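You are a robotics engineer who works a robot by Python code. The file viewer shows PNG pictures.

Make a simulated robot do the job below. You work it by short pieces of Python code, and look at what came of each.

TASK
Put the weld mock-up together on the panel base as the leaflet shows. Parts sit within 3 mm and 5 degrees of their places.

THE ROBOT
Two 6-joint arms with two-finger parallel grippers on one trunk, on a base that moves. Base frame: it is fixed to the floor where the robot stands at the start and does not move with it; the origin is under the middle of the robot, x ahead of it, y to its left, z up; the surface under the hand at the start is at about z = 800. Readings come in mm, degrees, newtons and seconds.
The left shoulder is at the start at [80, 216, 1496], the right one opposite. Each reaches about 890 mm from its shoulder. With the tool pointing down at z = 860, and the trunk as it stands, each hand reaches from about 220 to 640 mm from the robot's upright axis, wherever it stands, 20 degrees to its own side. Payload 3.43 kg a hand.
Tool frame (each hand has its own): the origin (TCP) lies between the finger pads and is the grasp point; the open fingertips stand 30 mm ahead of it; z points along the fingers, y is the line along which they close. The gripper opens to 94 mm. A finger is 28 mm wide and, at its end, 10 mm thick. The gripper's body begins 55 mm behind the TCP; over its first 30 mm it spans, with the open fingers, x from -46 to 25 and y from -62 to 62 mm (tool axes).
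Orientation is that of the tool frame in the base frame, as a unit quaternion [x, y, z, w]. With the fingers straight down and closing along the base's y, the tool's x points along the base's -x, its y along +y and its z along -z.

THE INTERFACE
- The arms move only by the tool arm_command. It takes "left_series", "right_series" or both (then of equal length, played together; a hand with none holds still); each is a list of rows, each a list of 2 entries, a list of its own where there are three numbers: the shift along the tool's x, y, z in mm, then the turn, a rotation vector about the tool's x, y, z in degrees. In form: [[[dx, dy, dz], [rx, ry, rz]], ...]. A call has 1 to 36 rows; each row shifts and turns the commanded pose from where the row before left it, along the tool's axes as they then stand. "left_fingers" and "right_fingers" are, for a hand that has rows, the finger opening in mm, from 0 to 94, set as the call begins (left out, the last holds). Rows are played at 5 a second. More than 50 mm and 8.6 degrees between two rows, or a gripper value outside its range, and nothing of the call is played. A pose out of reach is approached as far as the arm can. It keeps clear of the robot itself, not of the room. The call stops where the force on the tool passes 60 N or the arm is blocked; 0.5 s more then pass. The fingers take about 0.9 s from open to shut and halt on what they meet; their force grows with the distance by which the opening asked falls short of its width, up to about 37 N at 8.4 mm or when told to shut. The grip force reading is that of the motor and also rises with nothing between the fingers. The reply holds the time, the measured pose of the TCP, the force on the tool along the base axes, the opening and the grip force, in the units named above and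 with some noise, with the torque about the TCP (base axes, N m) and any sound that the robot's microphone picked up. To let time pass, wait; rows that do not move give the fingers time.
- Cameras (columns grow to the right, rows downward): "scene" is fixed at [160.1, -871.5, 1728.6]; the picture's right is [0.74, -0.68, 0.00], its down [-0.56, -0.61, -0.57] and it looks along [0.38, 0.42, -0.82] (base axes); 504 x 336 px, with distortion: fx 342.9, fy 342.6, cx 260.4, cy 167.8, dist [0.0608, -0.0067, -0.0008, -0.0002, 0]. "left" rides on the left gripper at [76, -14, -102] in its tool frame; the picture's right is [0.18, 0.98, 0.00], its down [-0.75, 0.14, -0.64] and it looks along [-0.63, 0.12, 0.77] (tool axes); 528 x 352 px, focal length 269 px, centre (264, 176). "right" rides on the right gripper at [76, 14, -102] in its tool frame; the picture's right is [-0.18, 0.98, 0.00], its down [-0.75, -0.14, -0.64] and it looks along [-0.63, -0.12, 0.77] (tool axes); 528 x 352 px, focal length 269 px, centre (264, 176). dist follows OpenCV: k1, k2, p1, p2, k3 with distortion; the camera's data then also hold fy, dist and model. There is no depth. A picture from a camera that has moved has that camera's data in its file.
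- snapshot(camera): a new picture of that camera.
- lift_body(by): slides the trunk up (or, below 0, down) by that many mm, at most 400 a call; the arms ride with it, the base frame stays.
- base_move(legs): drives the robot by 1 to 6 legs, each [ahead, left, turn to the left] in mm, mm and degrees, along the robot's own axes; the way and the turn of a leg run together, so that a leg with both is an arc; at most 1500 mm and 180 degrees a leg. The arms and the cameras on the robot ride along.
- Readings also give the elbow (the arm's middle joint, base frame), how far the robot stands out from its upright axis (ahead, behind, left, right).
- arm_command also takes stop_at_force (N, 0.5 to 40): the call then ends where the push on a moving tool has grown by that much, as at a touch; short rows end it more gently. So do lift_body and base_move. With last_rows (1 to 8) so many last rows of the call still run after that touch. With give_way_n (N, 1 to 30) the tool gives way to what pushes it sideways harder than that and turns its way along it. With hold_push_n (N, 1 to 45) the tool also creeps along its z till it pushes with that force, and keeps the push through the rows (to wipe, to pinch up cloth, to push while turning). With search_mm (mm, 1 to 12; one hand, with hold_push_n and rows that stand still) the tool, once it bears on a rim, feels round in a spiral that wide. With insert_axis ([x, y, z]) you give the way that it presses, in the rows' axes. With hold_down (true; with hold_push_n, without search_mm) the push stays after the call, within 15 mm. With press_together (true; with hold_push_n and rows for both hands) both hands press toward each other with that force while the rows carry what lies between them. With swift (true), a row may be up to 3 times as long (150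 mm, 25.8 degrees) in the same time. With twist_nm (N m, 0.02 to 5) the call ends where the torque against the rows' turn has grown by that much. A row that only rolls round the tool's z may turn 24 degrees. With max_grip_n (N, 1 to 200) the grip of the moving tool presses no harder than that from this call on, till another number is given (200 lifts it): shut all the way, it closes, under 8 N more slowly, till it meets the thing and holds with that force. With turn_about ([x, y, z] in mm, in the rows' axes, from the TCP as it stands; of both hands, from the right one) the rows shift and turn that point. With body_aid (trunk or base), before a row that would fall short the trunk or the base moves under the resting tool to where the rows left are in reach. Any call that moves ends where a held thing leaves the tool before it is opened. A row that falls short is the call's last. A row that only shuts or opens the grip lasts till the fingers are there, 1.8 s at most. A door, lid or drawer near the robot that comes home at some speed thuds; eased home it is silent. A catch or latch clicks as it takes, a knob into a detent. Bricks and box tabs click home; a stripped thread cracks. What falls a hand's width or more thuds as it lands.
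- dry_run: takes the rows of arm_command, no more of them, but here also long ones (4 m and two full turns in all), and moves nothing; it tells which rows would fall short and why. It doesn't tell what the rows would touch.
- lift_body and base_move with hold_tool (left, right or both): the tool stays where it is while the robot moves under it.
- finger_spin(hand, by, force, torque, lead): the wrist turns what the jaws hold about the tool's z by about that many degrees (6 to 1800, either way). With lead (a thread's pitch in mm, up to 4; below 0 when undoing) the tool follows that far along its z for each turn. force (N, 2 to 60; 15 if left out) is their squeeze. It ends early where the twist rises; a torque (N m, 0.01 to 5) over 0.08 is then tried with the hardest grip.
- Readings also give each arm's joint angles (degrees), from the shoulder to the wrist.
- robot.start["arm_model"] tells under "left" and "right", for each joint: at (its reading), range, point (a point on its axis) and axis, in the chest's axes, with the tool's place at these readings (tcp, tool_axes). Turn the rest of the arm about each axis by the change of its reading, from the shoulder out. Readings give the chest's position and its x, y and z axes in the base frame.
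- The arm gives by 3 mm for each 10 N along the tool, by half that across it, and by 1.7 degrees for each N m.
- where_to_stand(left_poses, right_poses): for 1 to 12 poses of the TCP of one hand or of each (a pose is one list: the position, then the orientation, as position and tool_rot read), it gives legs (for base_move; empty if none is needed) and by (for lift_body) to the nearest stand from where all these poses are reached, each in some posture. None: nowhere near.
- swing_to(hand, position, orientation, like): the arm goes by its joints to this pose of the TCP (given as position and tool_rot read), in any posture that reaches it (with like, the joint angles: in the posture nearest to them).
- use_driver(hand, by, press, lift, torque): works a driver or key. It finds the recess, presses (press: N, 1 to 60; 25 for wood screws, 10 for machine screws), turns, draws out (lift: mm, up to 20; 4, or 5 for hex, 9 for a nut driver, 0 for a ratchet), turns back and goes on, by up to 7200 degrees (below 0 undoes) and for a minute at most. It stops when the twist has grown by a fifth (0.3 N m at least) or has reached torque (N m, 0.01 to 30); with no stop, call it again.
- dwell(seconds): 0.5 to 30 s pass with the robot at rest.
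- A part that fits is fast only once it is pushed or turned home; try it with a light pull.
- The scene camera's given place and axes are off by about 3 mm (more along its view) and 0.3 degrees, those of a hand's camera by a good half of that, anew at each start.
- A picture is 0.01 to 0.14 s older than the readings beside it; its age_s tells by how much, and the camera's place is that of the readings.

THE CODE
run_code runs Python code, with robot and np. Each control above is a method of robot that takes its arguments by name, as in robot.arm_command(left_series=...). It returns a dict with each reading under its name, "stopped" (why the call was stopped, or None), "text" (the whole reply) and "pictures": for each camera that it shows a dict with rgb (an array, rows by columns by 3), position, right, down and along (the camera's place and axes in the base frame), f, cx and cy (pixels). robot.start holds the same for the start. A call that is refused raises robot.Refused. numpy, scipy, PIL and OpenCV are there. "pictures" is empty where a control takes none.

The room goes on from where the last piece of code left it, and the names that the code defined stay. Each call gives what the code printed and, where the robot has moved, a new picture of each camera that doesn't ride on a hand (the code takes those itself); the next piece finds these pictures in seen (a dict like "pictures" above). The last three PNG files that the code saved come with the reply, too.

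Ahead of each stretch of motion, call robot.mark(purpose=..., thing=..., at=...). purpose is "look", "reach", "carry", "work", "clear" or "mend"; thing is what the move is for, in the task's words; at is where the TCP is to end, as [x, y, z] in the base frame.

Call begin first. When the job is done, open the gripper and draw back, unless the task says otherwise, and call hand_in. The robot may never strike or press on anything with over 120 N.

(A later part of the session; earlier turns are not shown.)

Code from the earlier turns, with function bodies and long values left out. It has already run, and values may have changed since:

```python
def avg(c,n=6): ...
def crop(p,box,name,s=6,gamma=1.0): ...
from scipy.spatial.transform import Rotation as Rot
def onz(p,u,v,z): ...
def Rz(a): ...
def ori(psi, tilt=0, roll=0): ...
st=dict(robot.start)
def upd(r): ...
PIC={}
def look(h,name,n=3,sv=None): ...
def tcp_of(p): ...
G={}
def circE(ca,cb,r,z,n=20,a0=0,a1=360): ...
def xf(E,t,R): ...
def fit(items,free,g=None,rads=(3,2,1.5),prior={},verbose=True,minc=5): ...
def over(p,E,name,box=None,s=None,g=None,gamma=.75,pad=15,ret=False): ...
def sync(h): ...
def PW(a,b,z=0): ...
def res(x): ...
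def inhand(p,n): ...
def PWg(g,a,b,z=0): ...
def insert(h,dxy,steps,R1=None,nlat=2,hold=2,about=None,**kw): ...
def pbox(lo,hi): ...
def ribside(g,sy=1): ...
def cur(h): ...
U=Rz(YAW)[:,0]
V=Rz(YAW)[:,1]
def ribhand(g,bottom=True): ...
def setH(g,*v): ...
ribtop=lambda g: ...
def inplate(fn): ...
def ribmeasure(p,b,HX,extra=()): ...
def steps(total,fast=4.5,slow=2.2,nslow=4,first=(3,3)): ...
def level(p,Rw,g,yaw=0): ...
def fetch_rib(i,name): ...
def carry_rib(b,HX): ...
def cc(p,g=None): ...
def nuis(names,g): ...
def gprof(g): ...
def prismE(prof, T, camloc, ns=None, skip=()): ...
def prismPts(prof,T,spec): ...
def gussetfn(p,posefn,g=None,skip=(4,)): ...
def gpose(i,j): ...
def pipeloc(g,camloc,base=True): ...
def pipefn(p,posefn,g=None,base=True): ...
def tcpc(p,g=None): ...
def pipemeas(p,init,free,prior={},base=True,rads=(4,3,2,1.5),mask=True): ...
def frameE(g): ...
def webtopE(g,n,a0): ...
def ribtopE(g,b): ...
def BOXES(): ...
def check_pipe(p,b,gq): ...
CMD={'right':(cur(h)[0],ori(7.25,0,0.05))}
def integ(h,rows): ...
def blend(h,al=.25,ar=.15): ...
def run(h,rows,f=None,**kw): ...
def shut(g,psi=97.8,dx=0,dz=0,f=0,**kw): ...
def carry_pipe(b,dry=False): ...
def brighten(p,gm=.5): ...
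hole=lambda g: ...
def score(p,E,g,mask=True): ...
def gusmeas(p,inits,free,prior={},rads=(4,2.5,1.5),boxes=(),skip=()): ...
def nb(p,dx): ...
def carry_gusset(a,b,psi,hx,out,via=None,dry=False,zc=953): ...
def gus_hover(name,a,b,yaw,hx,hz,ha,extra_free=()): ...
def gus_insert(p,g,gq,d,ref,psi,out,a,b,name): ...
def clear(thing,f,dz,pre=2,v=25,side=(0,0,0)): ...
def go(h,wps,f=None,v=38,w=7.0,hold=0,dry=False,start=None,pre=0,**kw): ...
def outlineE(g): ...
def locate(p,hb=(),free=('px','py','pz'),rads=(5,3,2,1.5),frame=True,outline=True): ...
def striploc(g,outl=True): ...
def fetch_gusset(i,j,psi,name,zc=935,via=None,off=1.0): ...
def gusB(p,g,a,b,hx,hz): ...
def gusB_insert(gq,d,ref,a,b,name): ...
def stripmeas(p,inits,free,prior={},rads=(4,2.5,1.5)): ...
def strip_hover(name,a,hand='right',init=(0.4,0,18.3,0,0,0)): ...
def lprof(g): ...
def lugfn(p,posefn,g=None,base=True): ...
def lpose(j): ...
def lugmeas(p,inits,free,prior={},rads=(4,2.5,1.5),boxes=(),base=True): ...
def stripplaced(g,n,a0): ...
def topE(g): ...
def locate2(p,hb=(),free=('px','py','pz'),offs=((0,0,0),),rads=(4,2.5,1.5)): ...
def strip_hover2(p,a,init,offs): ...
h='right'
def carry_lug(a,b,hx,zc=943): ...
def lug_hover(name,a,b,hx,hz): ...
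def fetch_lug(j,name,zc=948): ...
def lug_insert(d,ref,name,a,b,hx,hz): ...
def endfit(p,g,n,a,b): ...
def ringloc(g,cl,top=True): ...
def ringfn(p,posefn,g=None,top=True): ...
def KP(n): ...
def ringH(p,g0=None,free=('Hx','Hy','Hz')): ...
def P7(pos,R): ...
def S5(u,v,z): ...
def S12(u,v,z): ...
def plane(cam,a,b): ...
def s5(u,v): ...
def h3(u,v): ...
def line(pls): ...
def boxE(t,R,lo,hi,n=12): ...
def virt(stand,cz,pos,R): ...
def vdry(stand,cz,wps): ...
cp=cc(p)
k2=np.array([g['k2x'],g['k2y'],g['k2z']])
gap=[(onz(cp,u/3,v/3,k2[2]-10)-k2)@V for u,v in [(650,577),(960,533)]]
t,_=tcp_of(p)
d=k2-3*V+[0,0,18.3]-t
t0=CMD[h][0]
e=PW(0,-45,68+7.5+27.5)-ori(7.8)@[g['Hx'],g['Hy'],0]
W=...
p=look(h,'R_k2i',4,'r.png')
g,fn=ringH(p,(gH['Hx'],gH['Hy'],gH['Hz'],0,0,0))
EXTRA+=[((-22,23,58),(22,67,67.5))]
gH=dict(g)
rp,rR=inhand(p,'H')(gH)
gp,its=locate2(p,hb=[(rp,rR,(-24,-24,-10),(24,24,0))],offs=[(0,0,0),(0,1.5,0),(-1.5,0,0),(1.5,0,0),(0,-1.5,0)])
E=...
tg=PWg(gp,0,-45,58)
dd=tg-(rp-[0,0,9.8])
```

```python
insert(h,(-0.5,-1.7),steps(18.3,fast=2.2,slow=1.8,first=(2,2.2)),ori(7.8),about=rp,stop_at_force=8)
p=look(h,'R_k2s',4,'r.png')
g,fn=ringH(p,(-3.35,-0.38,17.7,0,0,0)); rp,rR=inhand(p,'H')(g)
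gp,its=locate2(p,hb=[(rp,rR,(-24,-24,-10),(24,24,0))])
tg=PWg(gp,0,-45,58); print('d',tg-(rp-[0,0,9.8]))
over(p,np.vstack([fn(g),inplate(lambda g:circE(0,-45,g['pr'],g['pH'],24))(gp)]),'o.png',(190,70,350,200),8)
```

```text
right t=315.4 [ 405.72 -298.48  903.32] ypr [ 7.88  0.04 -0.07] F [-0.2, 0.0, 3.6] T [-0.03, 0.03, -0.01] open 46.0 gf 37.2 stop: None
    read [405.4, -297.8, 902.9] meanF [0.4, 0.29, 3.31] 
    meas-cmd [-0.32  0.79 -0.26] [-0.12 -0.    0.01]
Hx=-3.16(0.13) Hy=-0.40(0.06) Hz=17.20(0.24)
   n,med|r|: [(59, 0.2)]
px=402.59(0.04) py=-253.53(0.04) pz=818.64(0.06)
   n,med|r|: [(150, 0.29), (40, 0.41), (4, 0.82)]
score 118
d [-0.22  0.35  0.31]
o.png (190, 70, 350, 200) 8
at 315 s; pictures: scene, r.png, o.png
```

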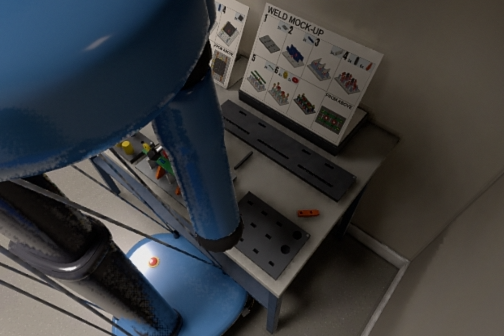

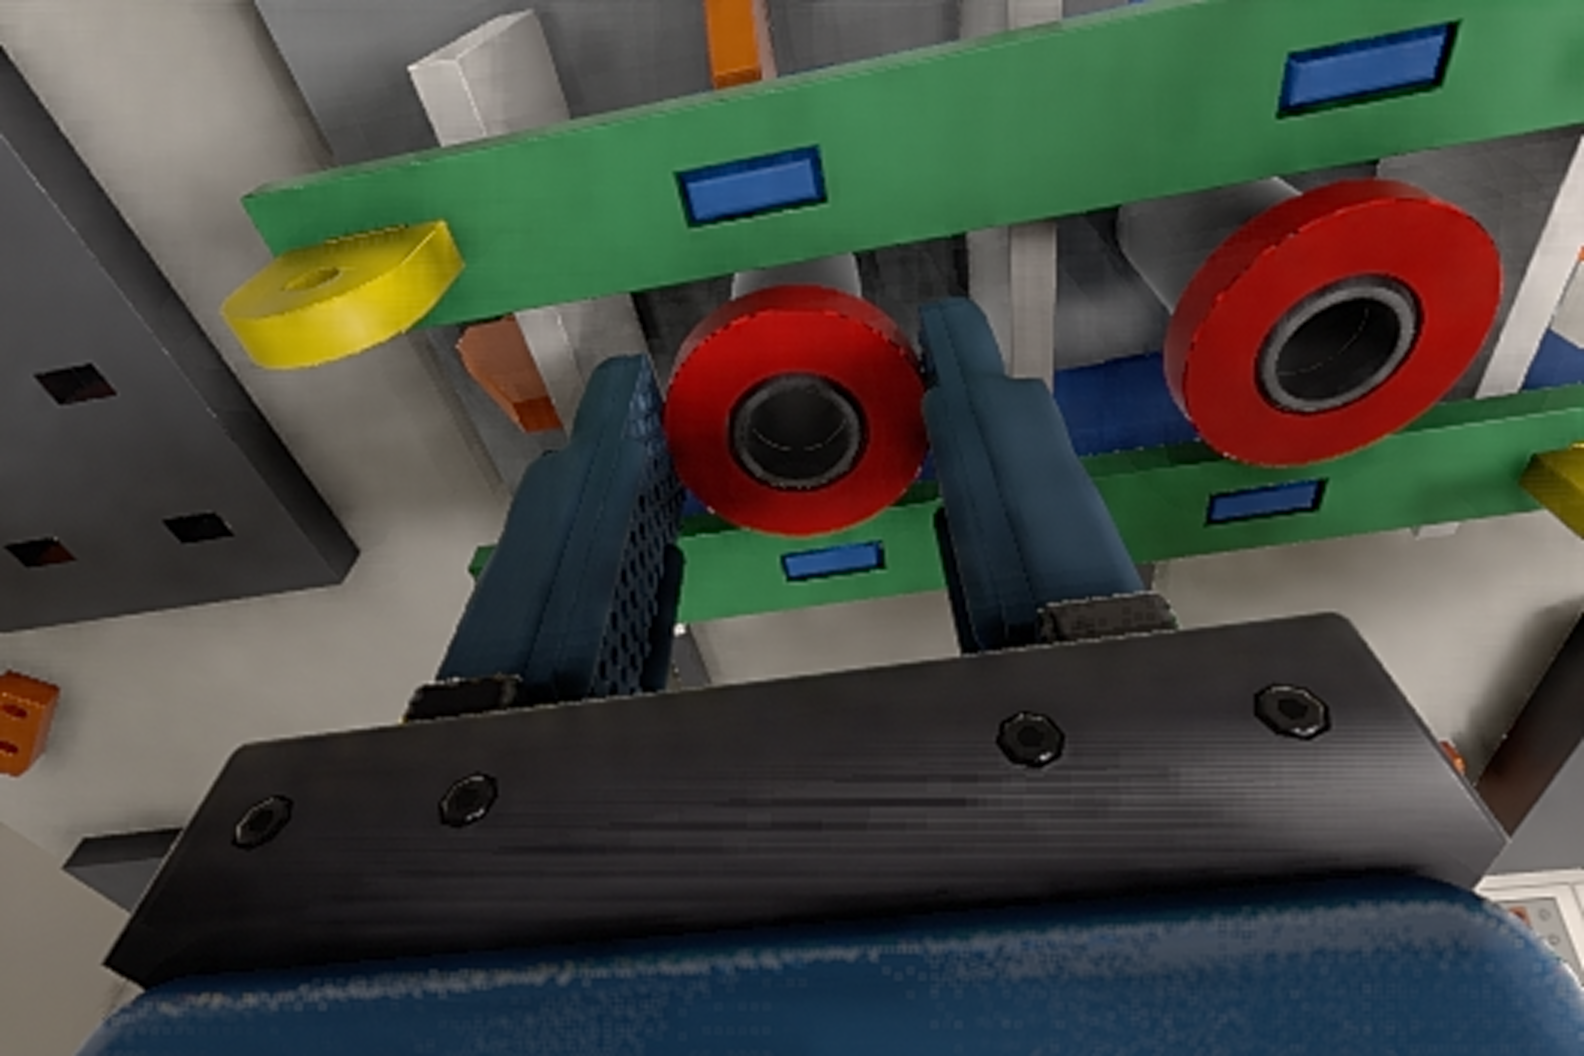

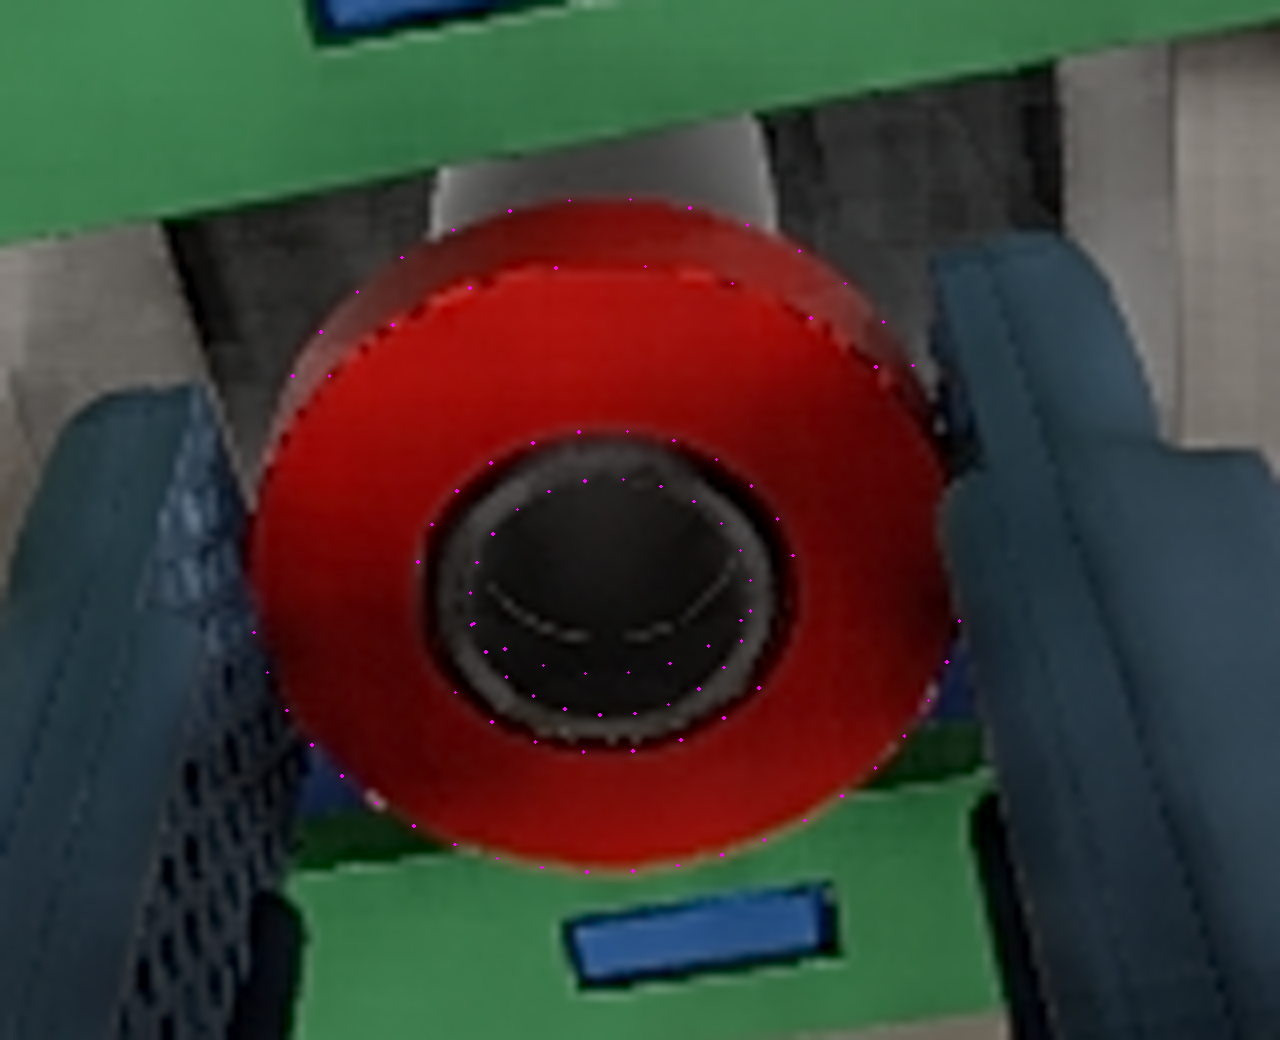

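```python
clear('second red ring',62,50)
p=look(h,'R_k2c',4,'a.png')
assert cur(h)[0][2]>948
th=st['robot x, y, heading'][2]; d=Rz(-th)@(-140*U)
robot.mark(purpose='clear',thing='finished weld mock-up',at=[float(x) for x in cur(h)[0]-140*U])
r=upd(robot.base_move(legs=[[float(d[0]),float(d[1]),0.]])); print(r['text'])
for hh in ('left','right'): sync(hh); CMD[hh]=cur(hh)
p=look(h,'R_end',6,'r.png')
ps=avg('scene',6); crop(ps,(0,0,504,336),'s_all.png',3,0.8)
```

```text
right t=317.4 [ 406.14 -298.18  951.3 ] ypr [ 7.78 -0.06 -0.1 ] F [0.8, -0.4, 1.0] T [0.0, -0.03, 0.02] open 62.1 gf 0.0 stop: None
    meas-cmd [-0.41  0.49 -0.68] [-0.14  0.1  -0.09]
time: 320.2
left_position: [408.8, 49.4, 954.6]
left_tool_rot: [0.461, 0.887, 0.001, 0.0]
left_wrist_force: [-0.7, -0.7, -0.4]
left_torque: [-0.02, 0.01, 0.0]
left_opening: 37.9
left_gripper_force: 0.1
left_joint angles: [2.7, -0.1, 0.0, 112.5, -0.1, -112.2, -84.8]
left_elbow: [145.2, -104.0, 1071.5]
right_position: [381.1, -301.2, 952.3]
right_tool_rot: [-0.068, 0.998, -0.001, -0.001]
right_wrist_force: [-0.7, 0.5, -0.4]
right_torque: [0.0, 0.03, -0.01]
right_opening: 62.1
right_gripper_force: 0.0
right_joint angles: [-43.4, -20.9, 0.0, 130.8, 0.0, -110.1, 62.8]
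right_elbow: [274.7, -595.2, 1081.7]
trunk travel left (down, up): [-767.0, 73.0]
robot x, y, heading: [139.9, -348.9, 27.0]
stands out: [475.0, 368.0, 359.0, 358.0]
chest position: [139.2, -349.8, 1435.8]
chest axes: [[0.8893, 0.4574, -0.0002], [-0.4574, 0.8893, 0.0], [0.0002, 0.0001, 1.0]]
stops so far: 1
stopped in leg 1: the robot was blocked (the scanner: something stands in the base's way); the commanded pose is now the measured one
at 320 s; pictures: scene, a.png, r.png, s_all.png
```

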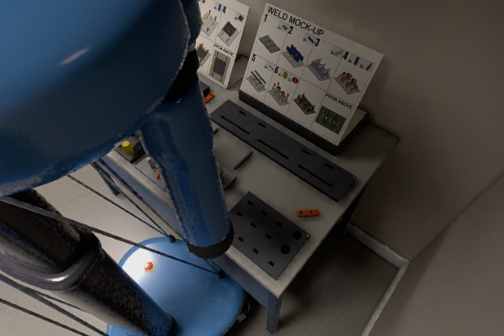

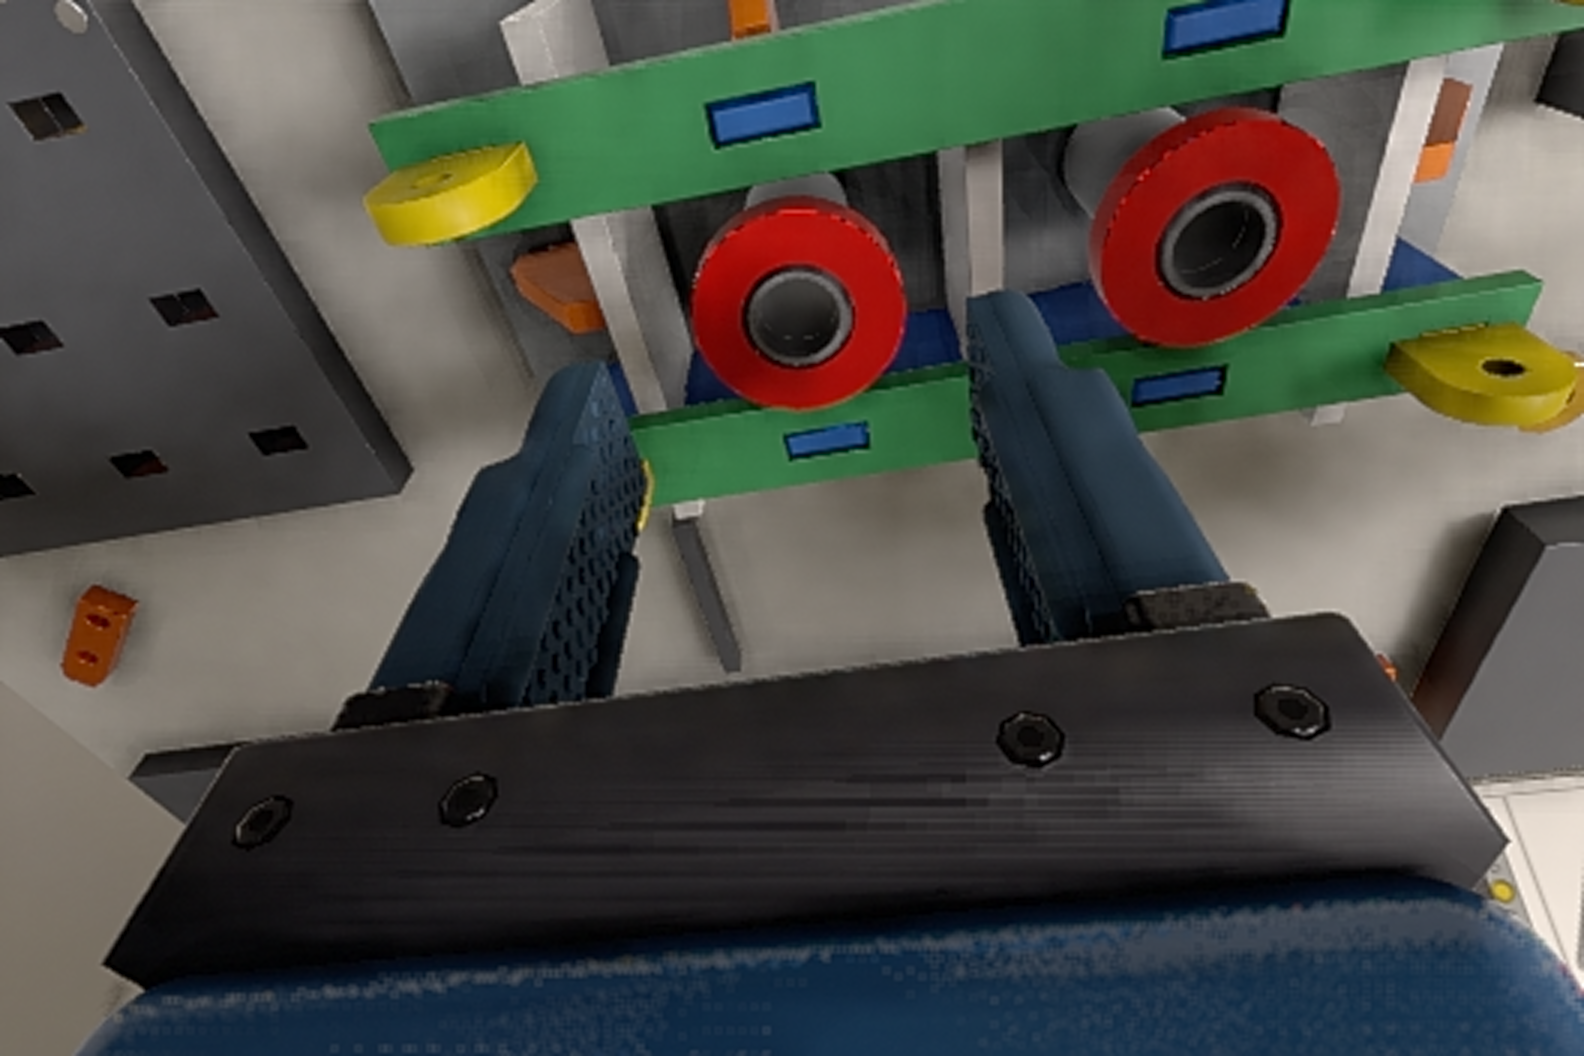

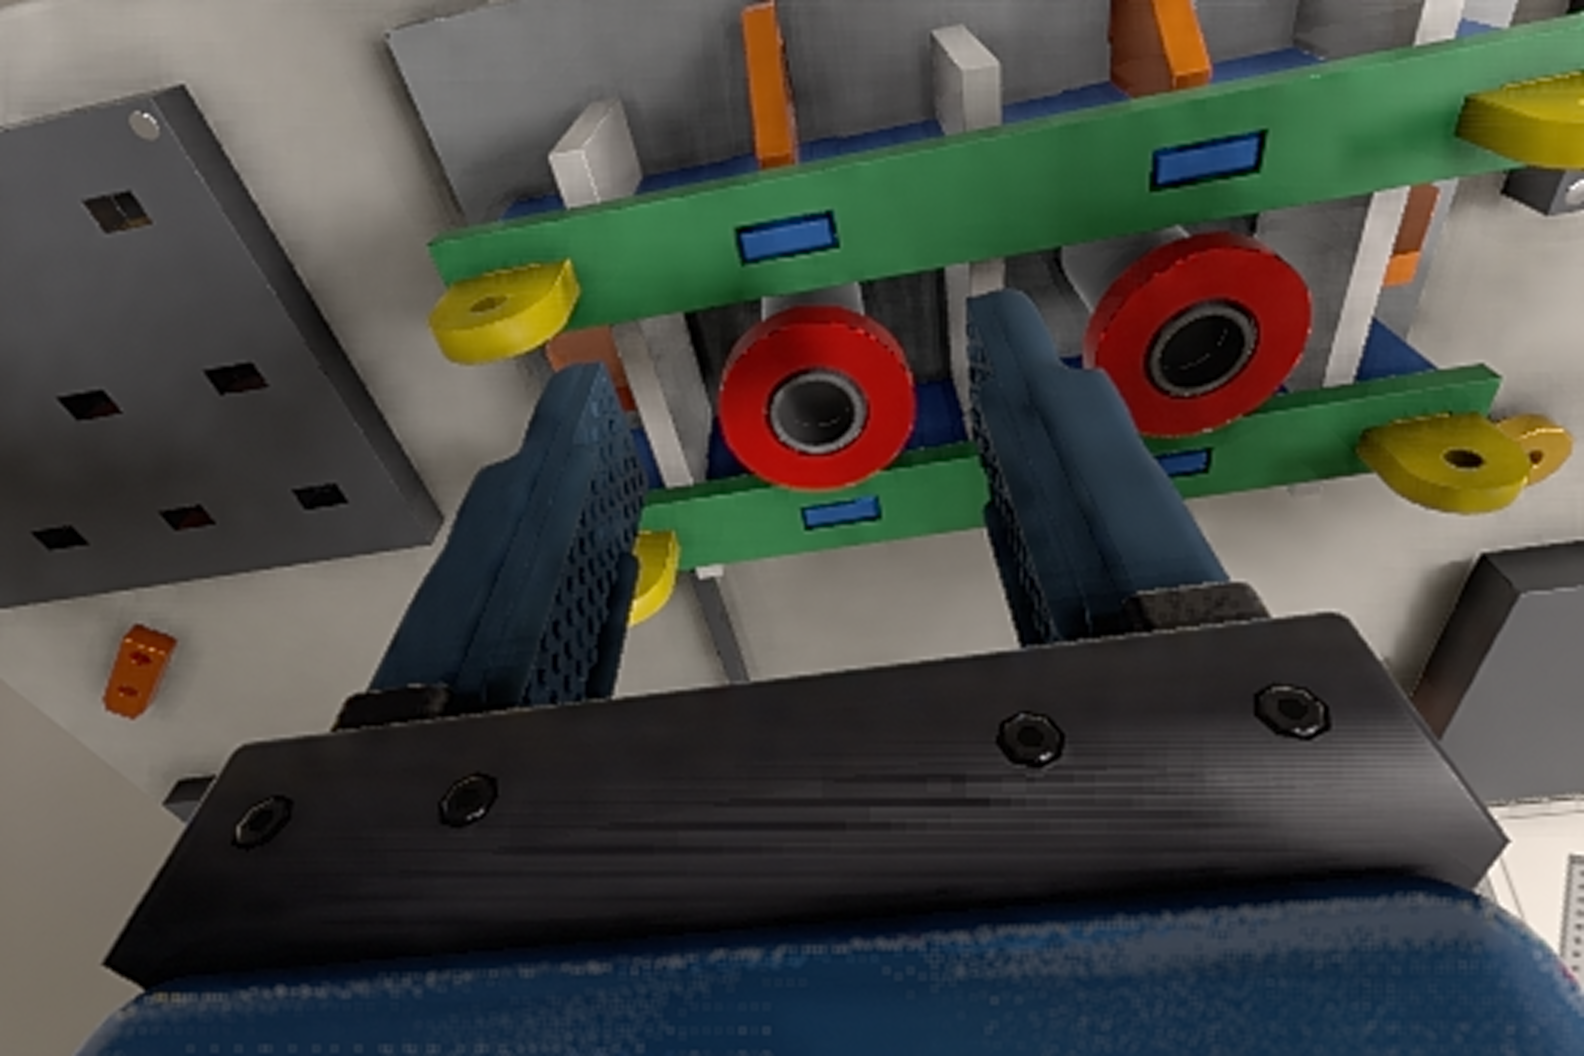

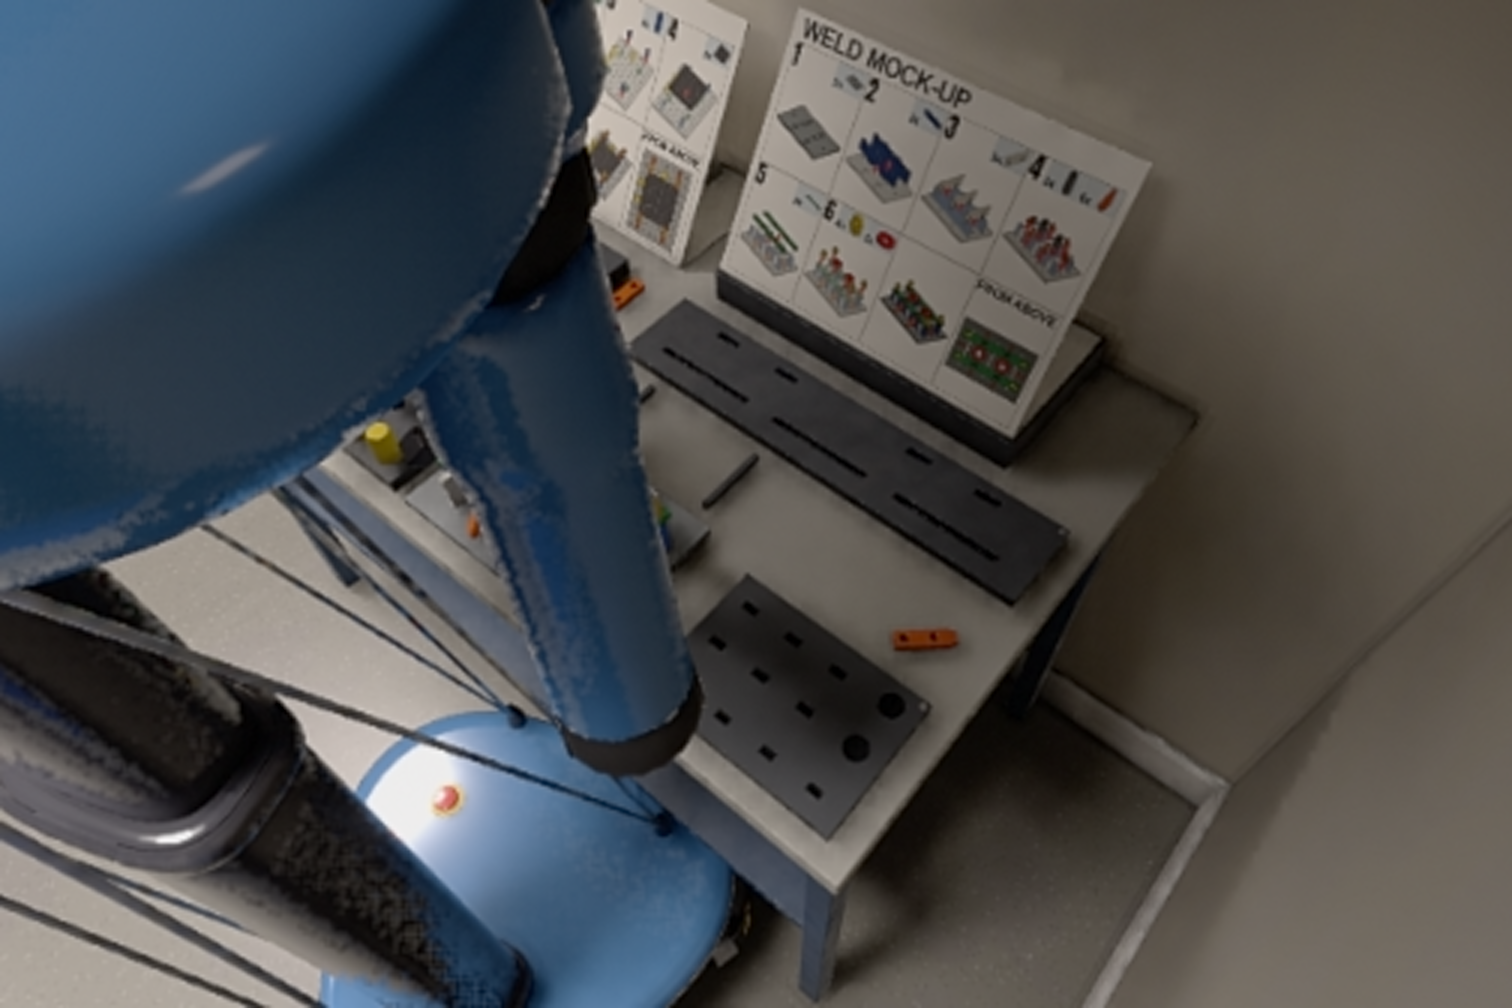

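```python
robot.mark(purpose='clear',thing='finished weld mock-up',at=[float(x) for x in cur(h)[0]+[0,0,65]])
r=upd(robot.lift_body(by=65)); print(r['text'])
for hh in ('left','right'): sync(hh); CMD[hh]=cur(hh)
p=look(h,'R_end2',6,'r.png')
pl=look('left','L_end2',4); crop(pl,(0,0,528,352),'l.png',3,0.8)
EXTRA+=[((-22,-67,58),(22,-23,67.5))]
gp,its=locate2(p,free=('px','py','pz','pyaw'))
for b in (45,-45):
    gq=dict(gp); c0=PWg(gp,0,b,67.8); gq.update(k1x=c0[0],k1y=c0[1],k1z=c0[2])
    cl=cc(p)['position']-c0; az=np.degrees(np.arctan2(cl[1],cl[0]))
    fn=lambda g: xf(np.vstack([circE(0,0,g['kR'],0,22,az+95,az+265),circE(0,0,g['kR'],-g['kT'],14,az-60,az+60)]),*KP('k1')(g))
    fit([(p,fn,True)],['k1x','k1y','k1z'],g=gq,rads=(2,1.5,1.2),verbose=False); print('ring',b,'off',KP('k1')(gq)[0]-c0)
E=np.vstack([i[1](gp) for i in its]+[inplate(lambda g:np.vstack([circE(0,b,g['kR'],g['pH'],36) for b in(45,-45)]))(gp)])
over(p,E,'o.png',(130,0,480,200),4.5 if False else 4)
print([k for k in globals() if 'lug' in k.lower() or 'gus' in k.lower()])
```

```text
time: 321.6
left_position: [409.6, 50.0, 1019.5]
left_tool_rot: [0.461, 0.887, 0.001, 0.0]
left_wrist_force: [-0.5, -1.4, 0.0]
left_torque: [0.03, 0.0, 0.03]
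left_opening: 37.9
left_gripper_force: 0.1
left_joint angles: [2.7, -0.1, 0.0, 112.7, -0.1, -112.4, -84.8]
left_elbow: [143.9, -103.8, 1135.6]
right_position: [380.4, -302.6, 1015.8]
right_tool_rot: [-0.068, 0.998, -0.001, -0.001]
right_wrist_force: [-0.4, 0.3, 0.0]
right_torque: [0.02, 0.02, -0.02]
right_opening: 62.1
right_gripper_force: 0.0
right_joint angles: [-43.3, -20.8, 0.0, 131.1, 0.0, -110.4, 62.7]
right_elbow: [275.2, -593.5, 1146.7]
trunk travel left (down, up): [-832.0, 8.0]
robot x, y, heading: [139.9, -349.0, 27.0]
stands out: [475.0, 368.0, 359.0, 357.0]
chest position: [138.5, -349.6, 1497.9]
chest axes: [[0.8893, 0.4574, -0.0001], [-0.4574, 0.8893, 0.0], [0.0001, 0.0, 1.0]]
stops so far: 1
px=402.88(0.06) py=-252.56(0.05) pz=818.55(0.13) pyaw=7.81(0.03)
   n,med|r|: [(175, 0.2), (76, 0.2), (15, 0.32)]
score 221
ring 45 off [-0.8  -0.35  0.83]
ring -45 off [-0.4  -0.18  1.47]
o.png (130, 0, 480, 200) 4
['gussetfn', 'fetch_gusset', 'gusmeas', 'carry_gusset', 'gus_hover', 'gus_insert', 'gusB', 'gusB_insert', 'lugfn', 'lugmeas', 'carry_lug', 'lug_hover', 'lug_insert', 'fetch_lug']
at 322 s; pictures: scene, r.png, l.png, o.png
```

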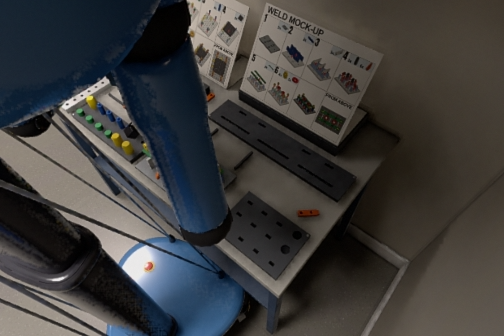

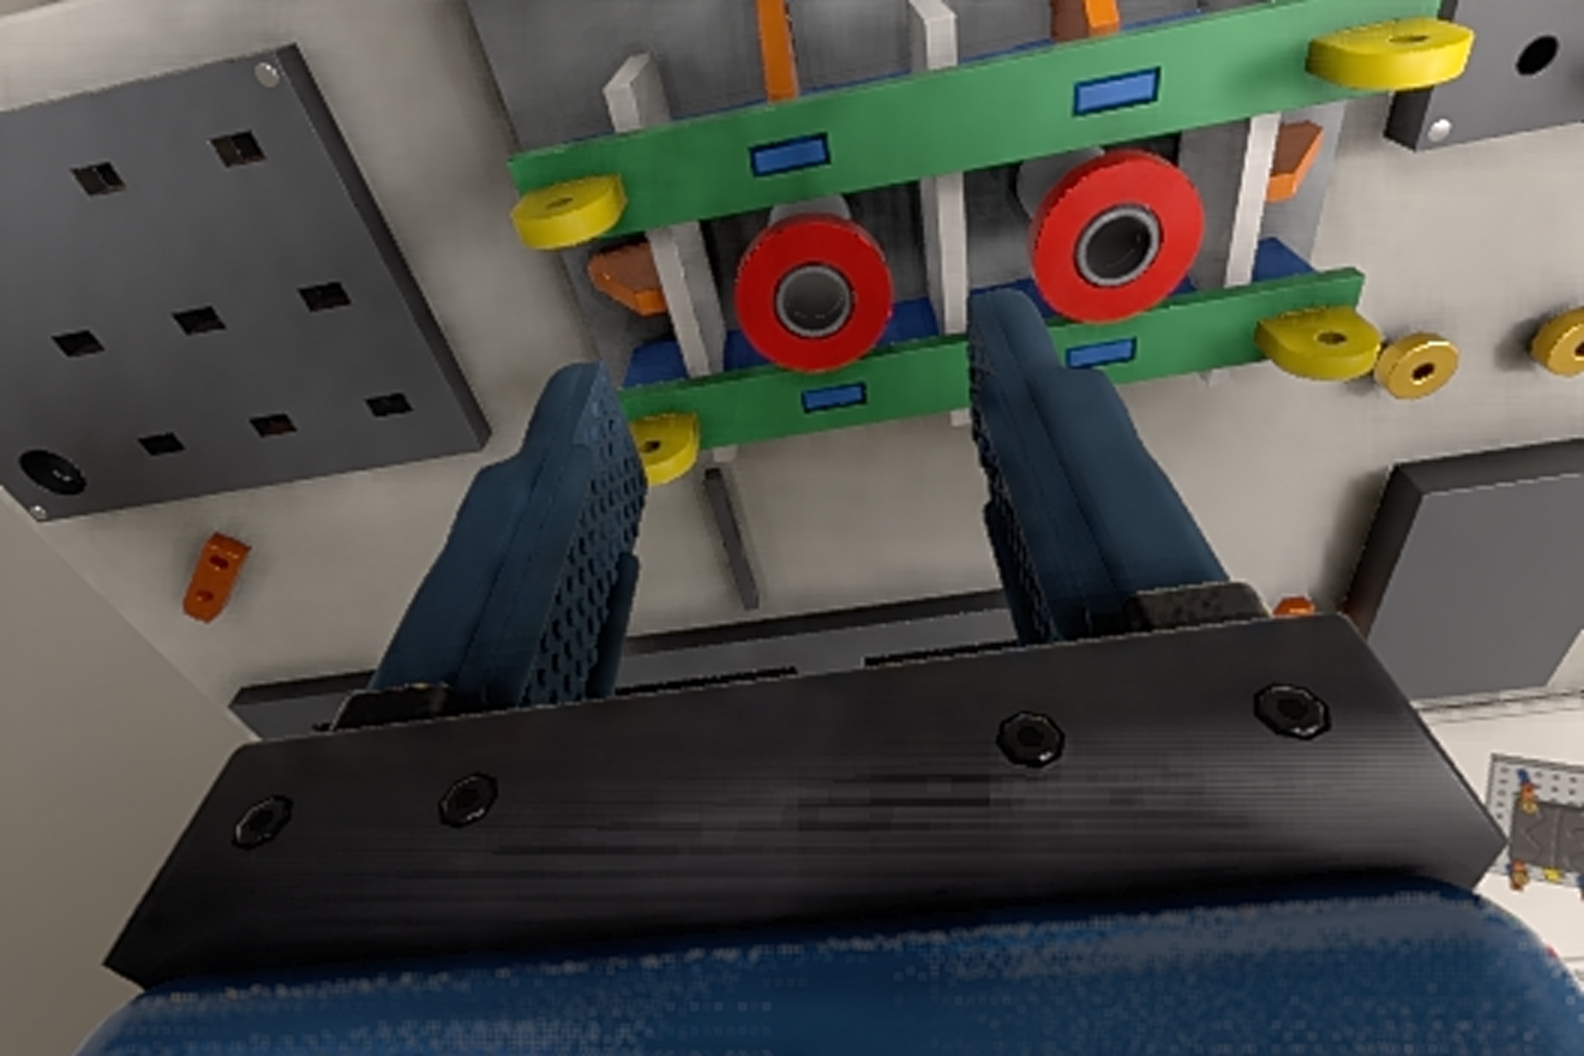

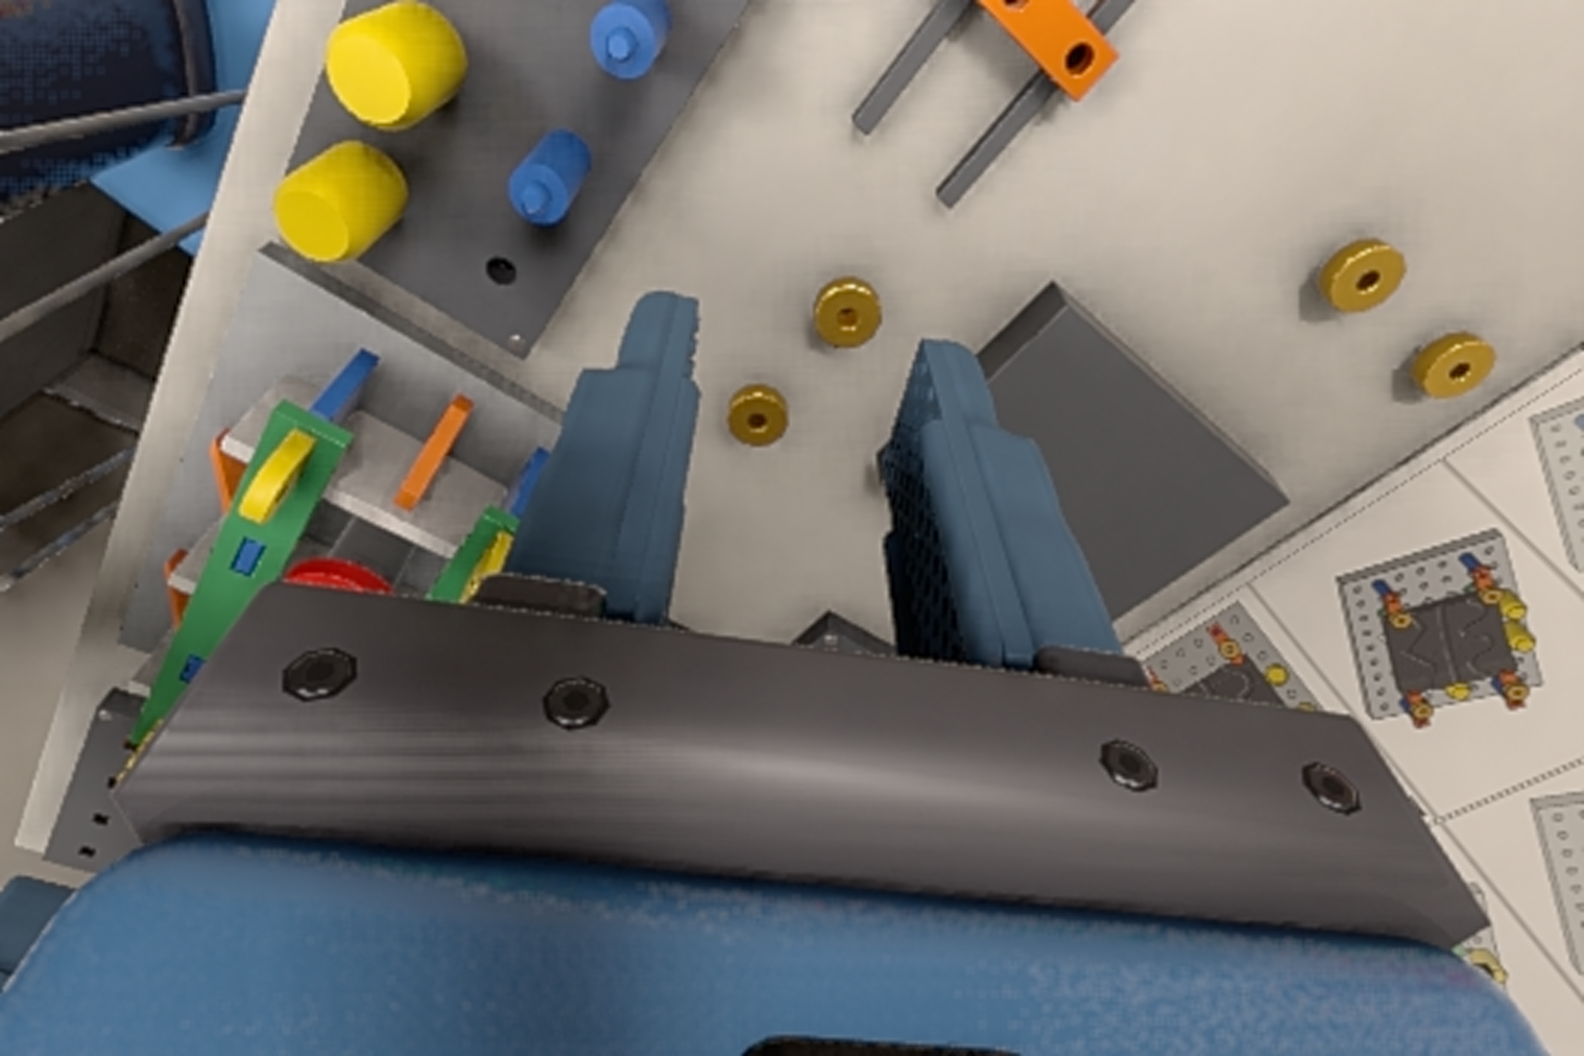

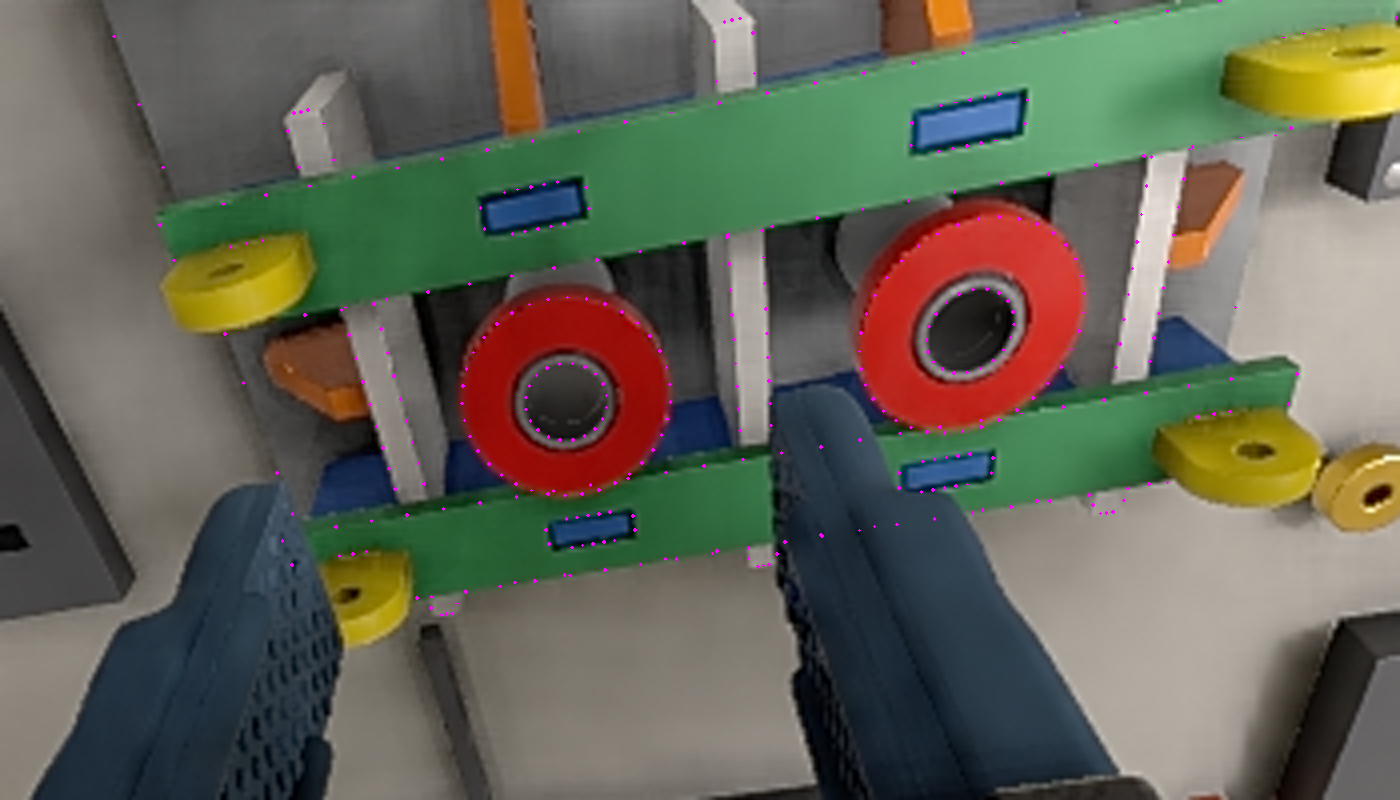

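```python
from PIL import Image
a=np.asarray(robot.start['pictures']['scene']['rgb']); b=np.asarray(PIC['scene_tmp']['rgb']) if 'scene_tmp' in PIC else np.asarray(avg('scene',4)['rgb'])
Image.fromarray(np.vstack([a.astype(np.uint8),np.clip(b,0,255).astype(np.uint8)])).resize((1008,1344),Image.LANCZOS).save('cmp.png')
```

```text
at 322 s; pictures: cmp.png
```

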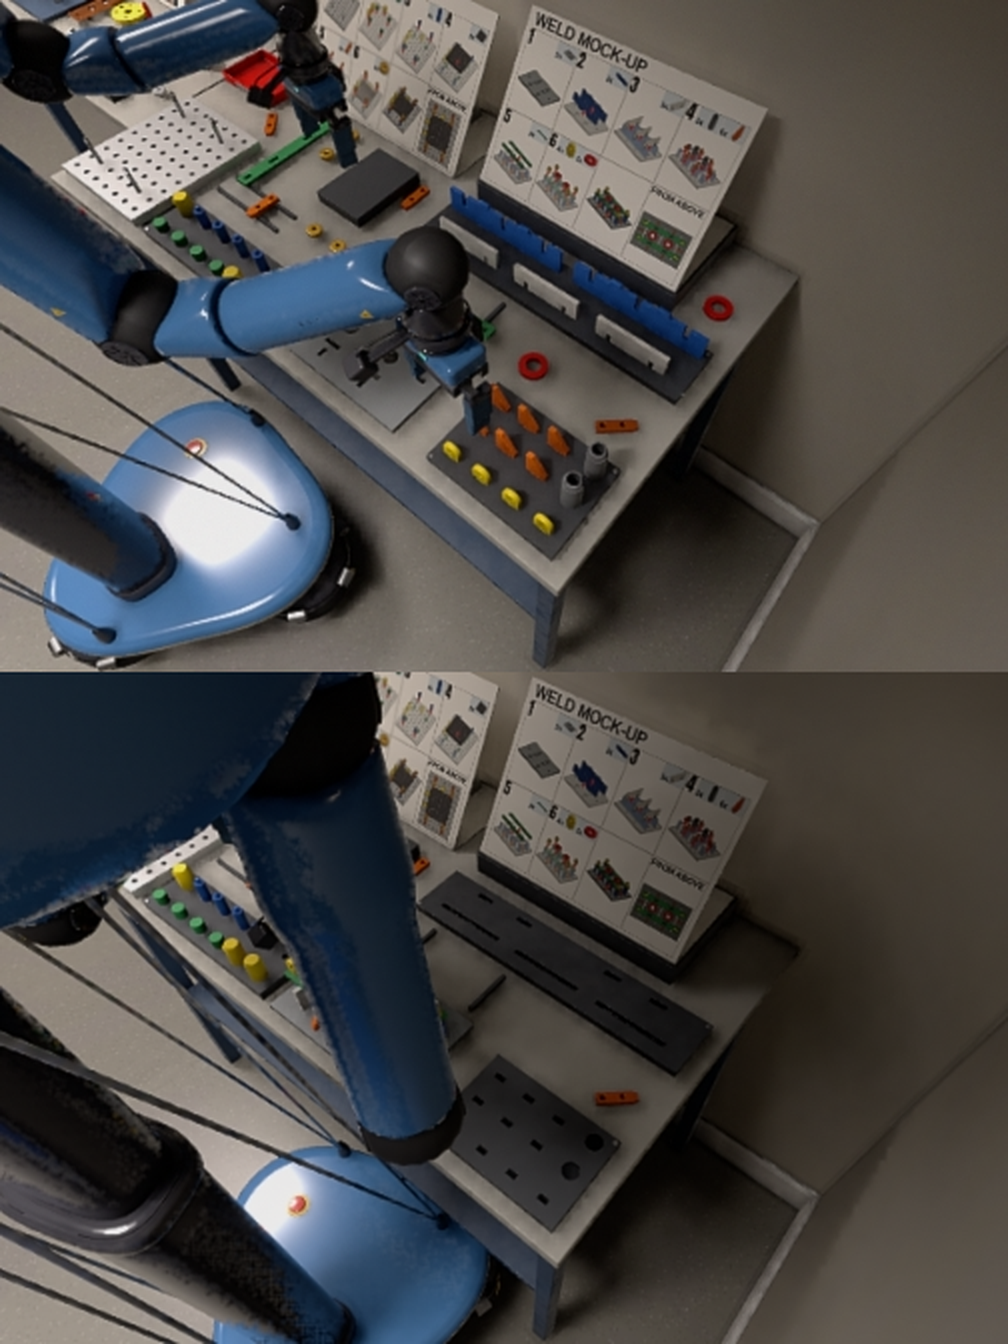

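```python
Es=[]
for a,b,names in [(-40,-108,['R_end2','R_end','R_k2i']),(-40,108,['R_end2','R_k1i','R_k1c']),(40,108,['R_end2','R_end','R_k2c']),(40,-108,['R_k1i','R_k1s','R_k1c'])]:
    its_=[]; g0=dict(G); g0.update(ua=0.,ub=0.,uz=0.,ur=0.,up=0.)
    for n in names:
        pp=PIC[n]
        if 'gp' not in pp:
            import io,contextlib
            with contextlib.redirect_stdout(io.StringIO()): pp['gp']=locate2(pp)[0]
        pf=(lambda gg: (lambda g:(PWg(gg,a+g['ua'],b+g['ub'],G['sZ']+g['uz']),Rz(97.8)@Rot.from_euler('xy',[g['ur'],g['up']],degrees=True).as_matrix())))(pp['gp'])
        its_.append((pp,lugfn(pp,pf,g0),True))
    print(a,b,end=' '); fit(its_,['ua','ub','uz','ur','up'],g=g0,rads=(2.5,1.5,1.2))
    if names[0]=='R_end2': Es.append(its_[0][1](g0))
over(PIC['R_end2'],np.vstack(Es),'o.png',(150,0,510,180),4)
```

```text
-40 -108 ua=-0.68(0.10) ub=-0.81(0.11) uz=0.02(0.24) ur=0.35(0.18) up=0.81(0.49)
   n,med|r|: [(47, 0.2), (47, 0.11), (47, 0.28)]
-40 108 ua=0.21(0.07) ub=-0.29(0.08) uz=0.66(0.23) ur=0.25(0.13) up=0.02(0.37)
   n,med|r|: [(47, 0.2), (46, 0.19), (40, 0.12)]
40 108 ua=1.52(0.22) ub=1.17(0.21) uz=-0.78(0.30) ur=0.13(0.29) up=0.86(0.69)
   n,med|r|: [(44, 0.16), (45, 0.18), (44, 0.11)]
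40 -108 ua=1.43(0.23) ub=0.05(0.37) uz=-1.07(0.22) ur=1.53(0.39) up=-4.08(0.89)
   n,med|r|: [(37, 0.2), (39, 0.23), (44, 0.2)]
o.png (150, 0, 510, 180) 4
at 322 s; pictures: o.png
```

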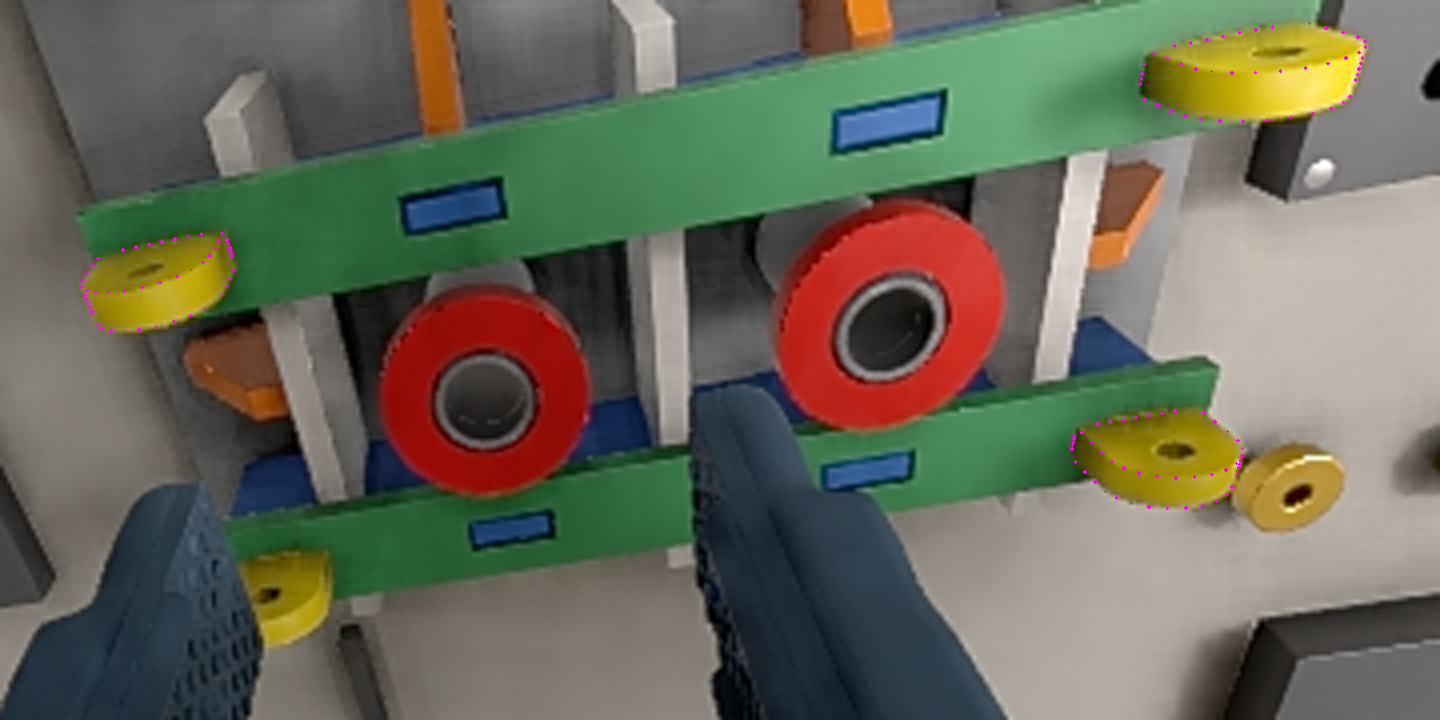

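```python
a,b=40,-108
for names in (['R63','R64','R_l4end','R_k1i','R_k1s','R_k1c'],['R63','R64','R_l4end']):
    its_=[]; g0=dict(G); g0.update(ua=0.,ub=0.,uz=0.,ur=0.,up=0.)
    for n in names:
        pp=PIC[n]
        if 'gp' not in pp:
            with contextlib.redirect_stdout(io.StringIO()): pp['gp']=locate2(pp,offs=[(0,0,0),(0,-2,0),(0,2,0),(2,0,0),(-2,0,0)])[0]
        pf=(lambda gg: (lambda g:(PWg(gg,a+g['ua'],b+g['ub'],G['sZ']+g['uz']),Rz(97.8)@Rot.from_euler('xy',[g['ur'],g['up']],degrees=True).as_matrix())))(pp['gp'])
        its_.append((pp,lugfn(pp,pf,g0),True))
    fit(its_,['ua','ub','uz','ur','up'],g=g0,rads=(2.5,1.5,1.2))
    if len(names)==6:
        gz=dict(g0); gz.update(ua=.4,ub=0,uz=0,ur=0,up=0)
        over(PIC['R_k1s'],its_[4][1](gz),'a.png',(15,190,105,265),12)
        over(PIC['R_l4end'],its_[2][1](gz),'b.png',(85,105,175,200),11)
        over(PIC['R_k1c'],its_[5][1](gz),'c.png',(55,145,135,210),13)
```

```text
ua=0.77(0.07) ub=0.37(0.07) uz=0.15(0.04) ur=0.39(0.19) up=0.94(0.32)
   n,med|r|: [(47, 0.21), (47, 0.2), (47, 0.2), (42, 0.23), (41, 0.34), (40, 0.31)]
a.png (15, 190, 105, 265) 12
b.png (85, 105, 175, 200) 11
c.png (55, 145, 135, 210) 13
ua=1.19(0.19) ub=0.49(0.12) uz=-0.49(0.25) ur=0.79(0.25) up=2.28(0.45)
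   n,med|r|: [(47, 0.15), (47, 0.14), (47, 0.18)]
at 322 s; pictures: a.png, b.png, c.png
```

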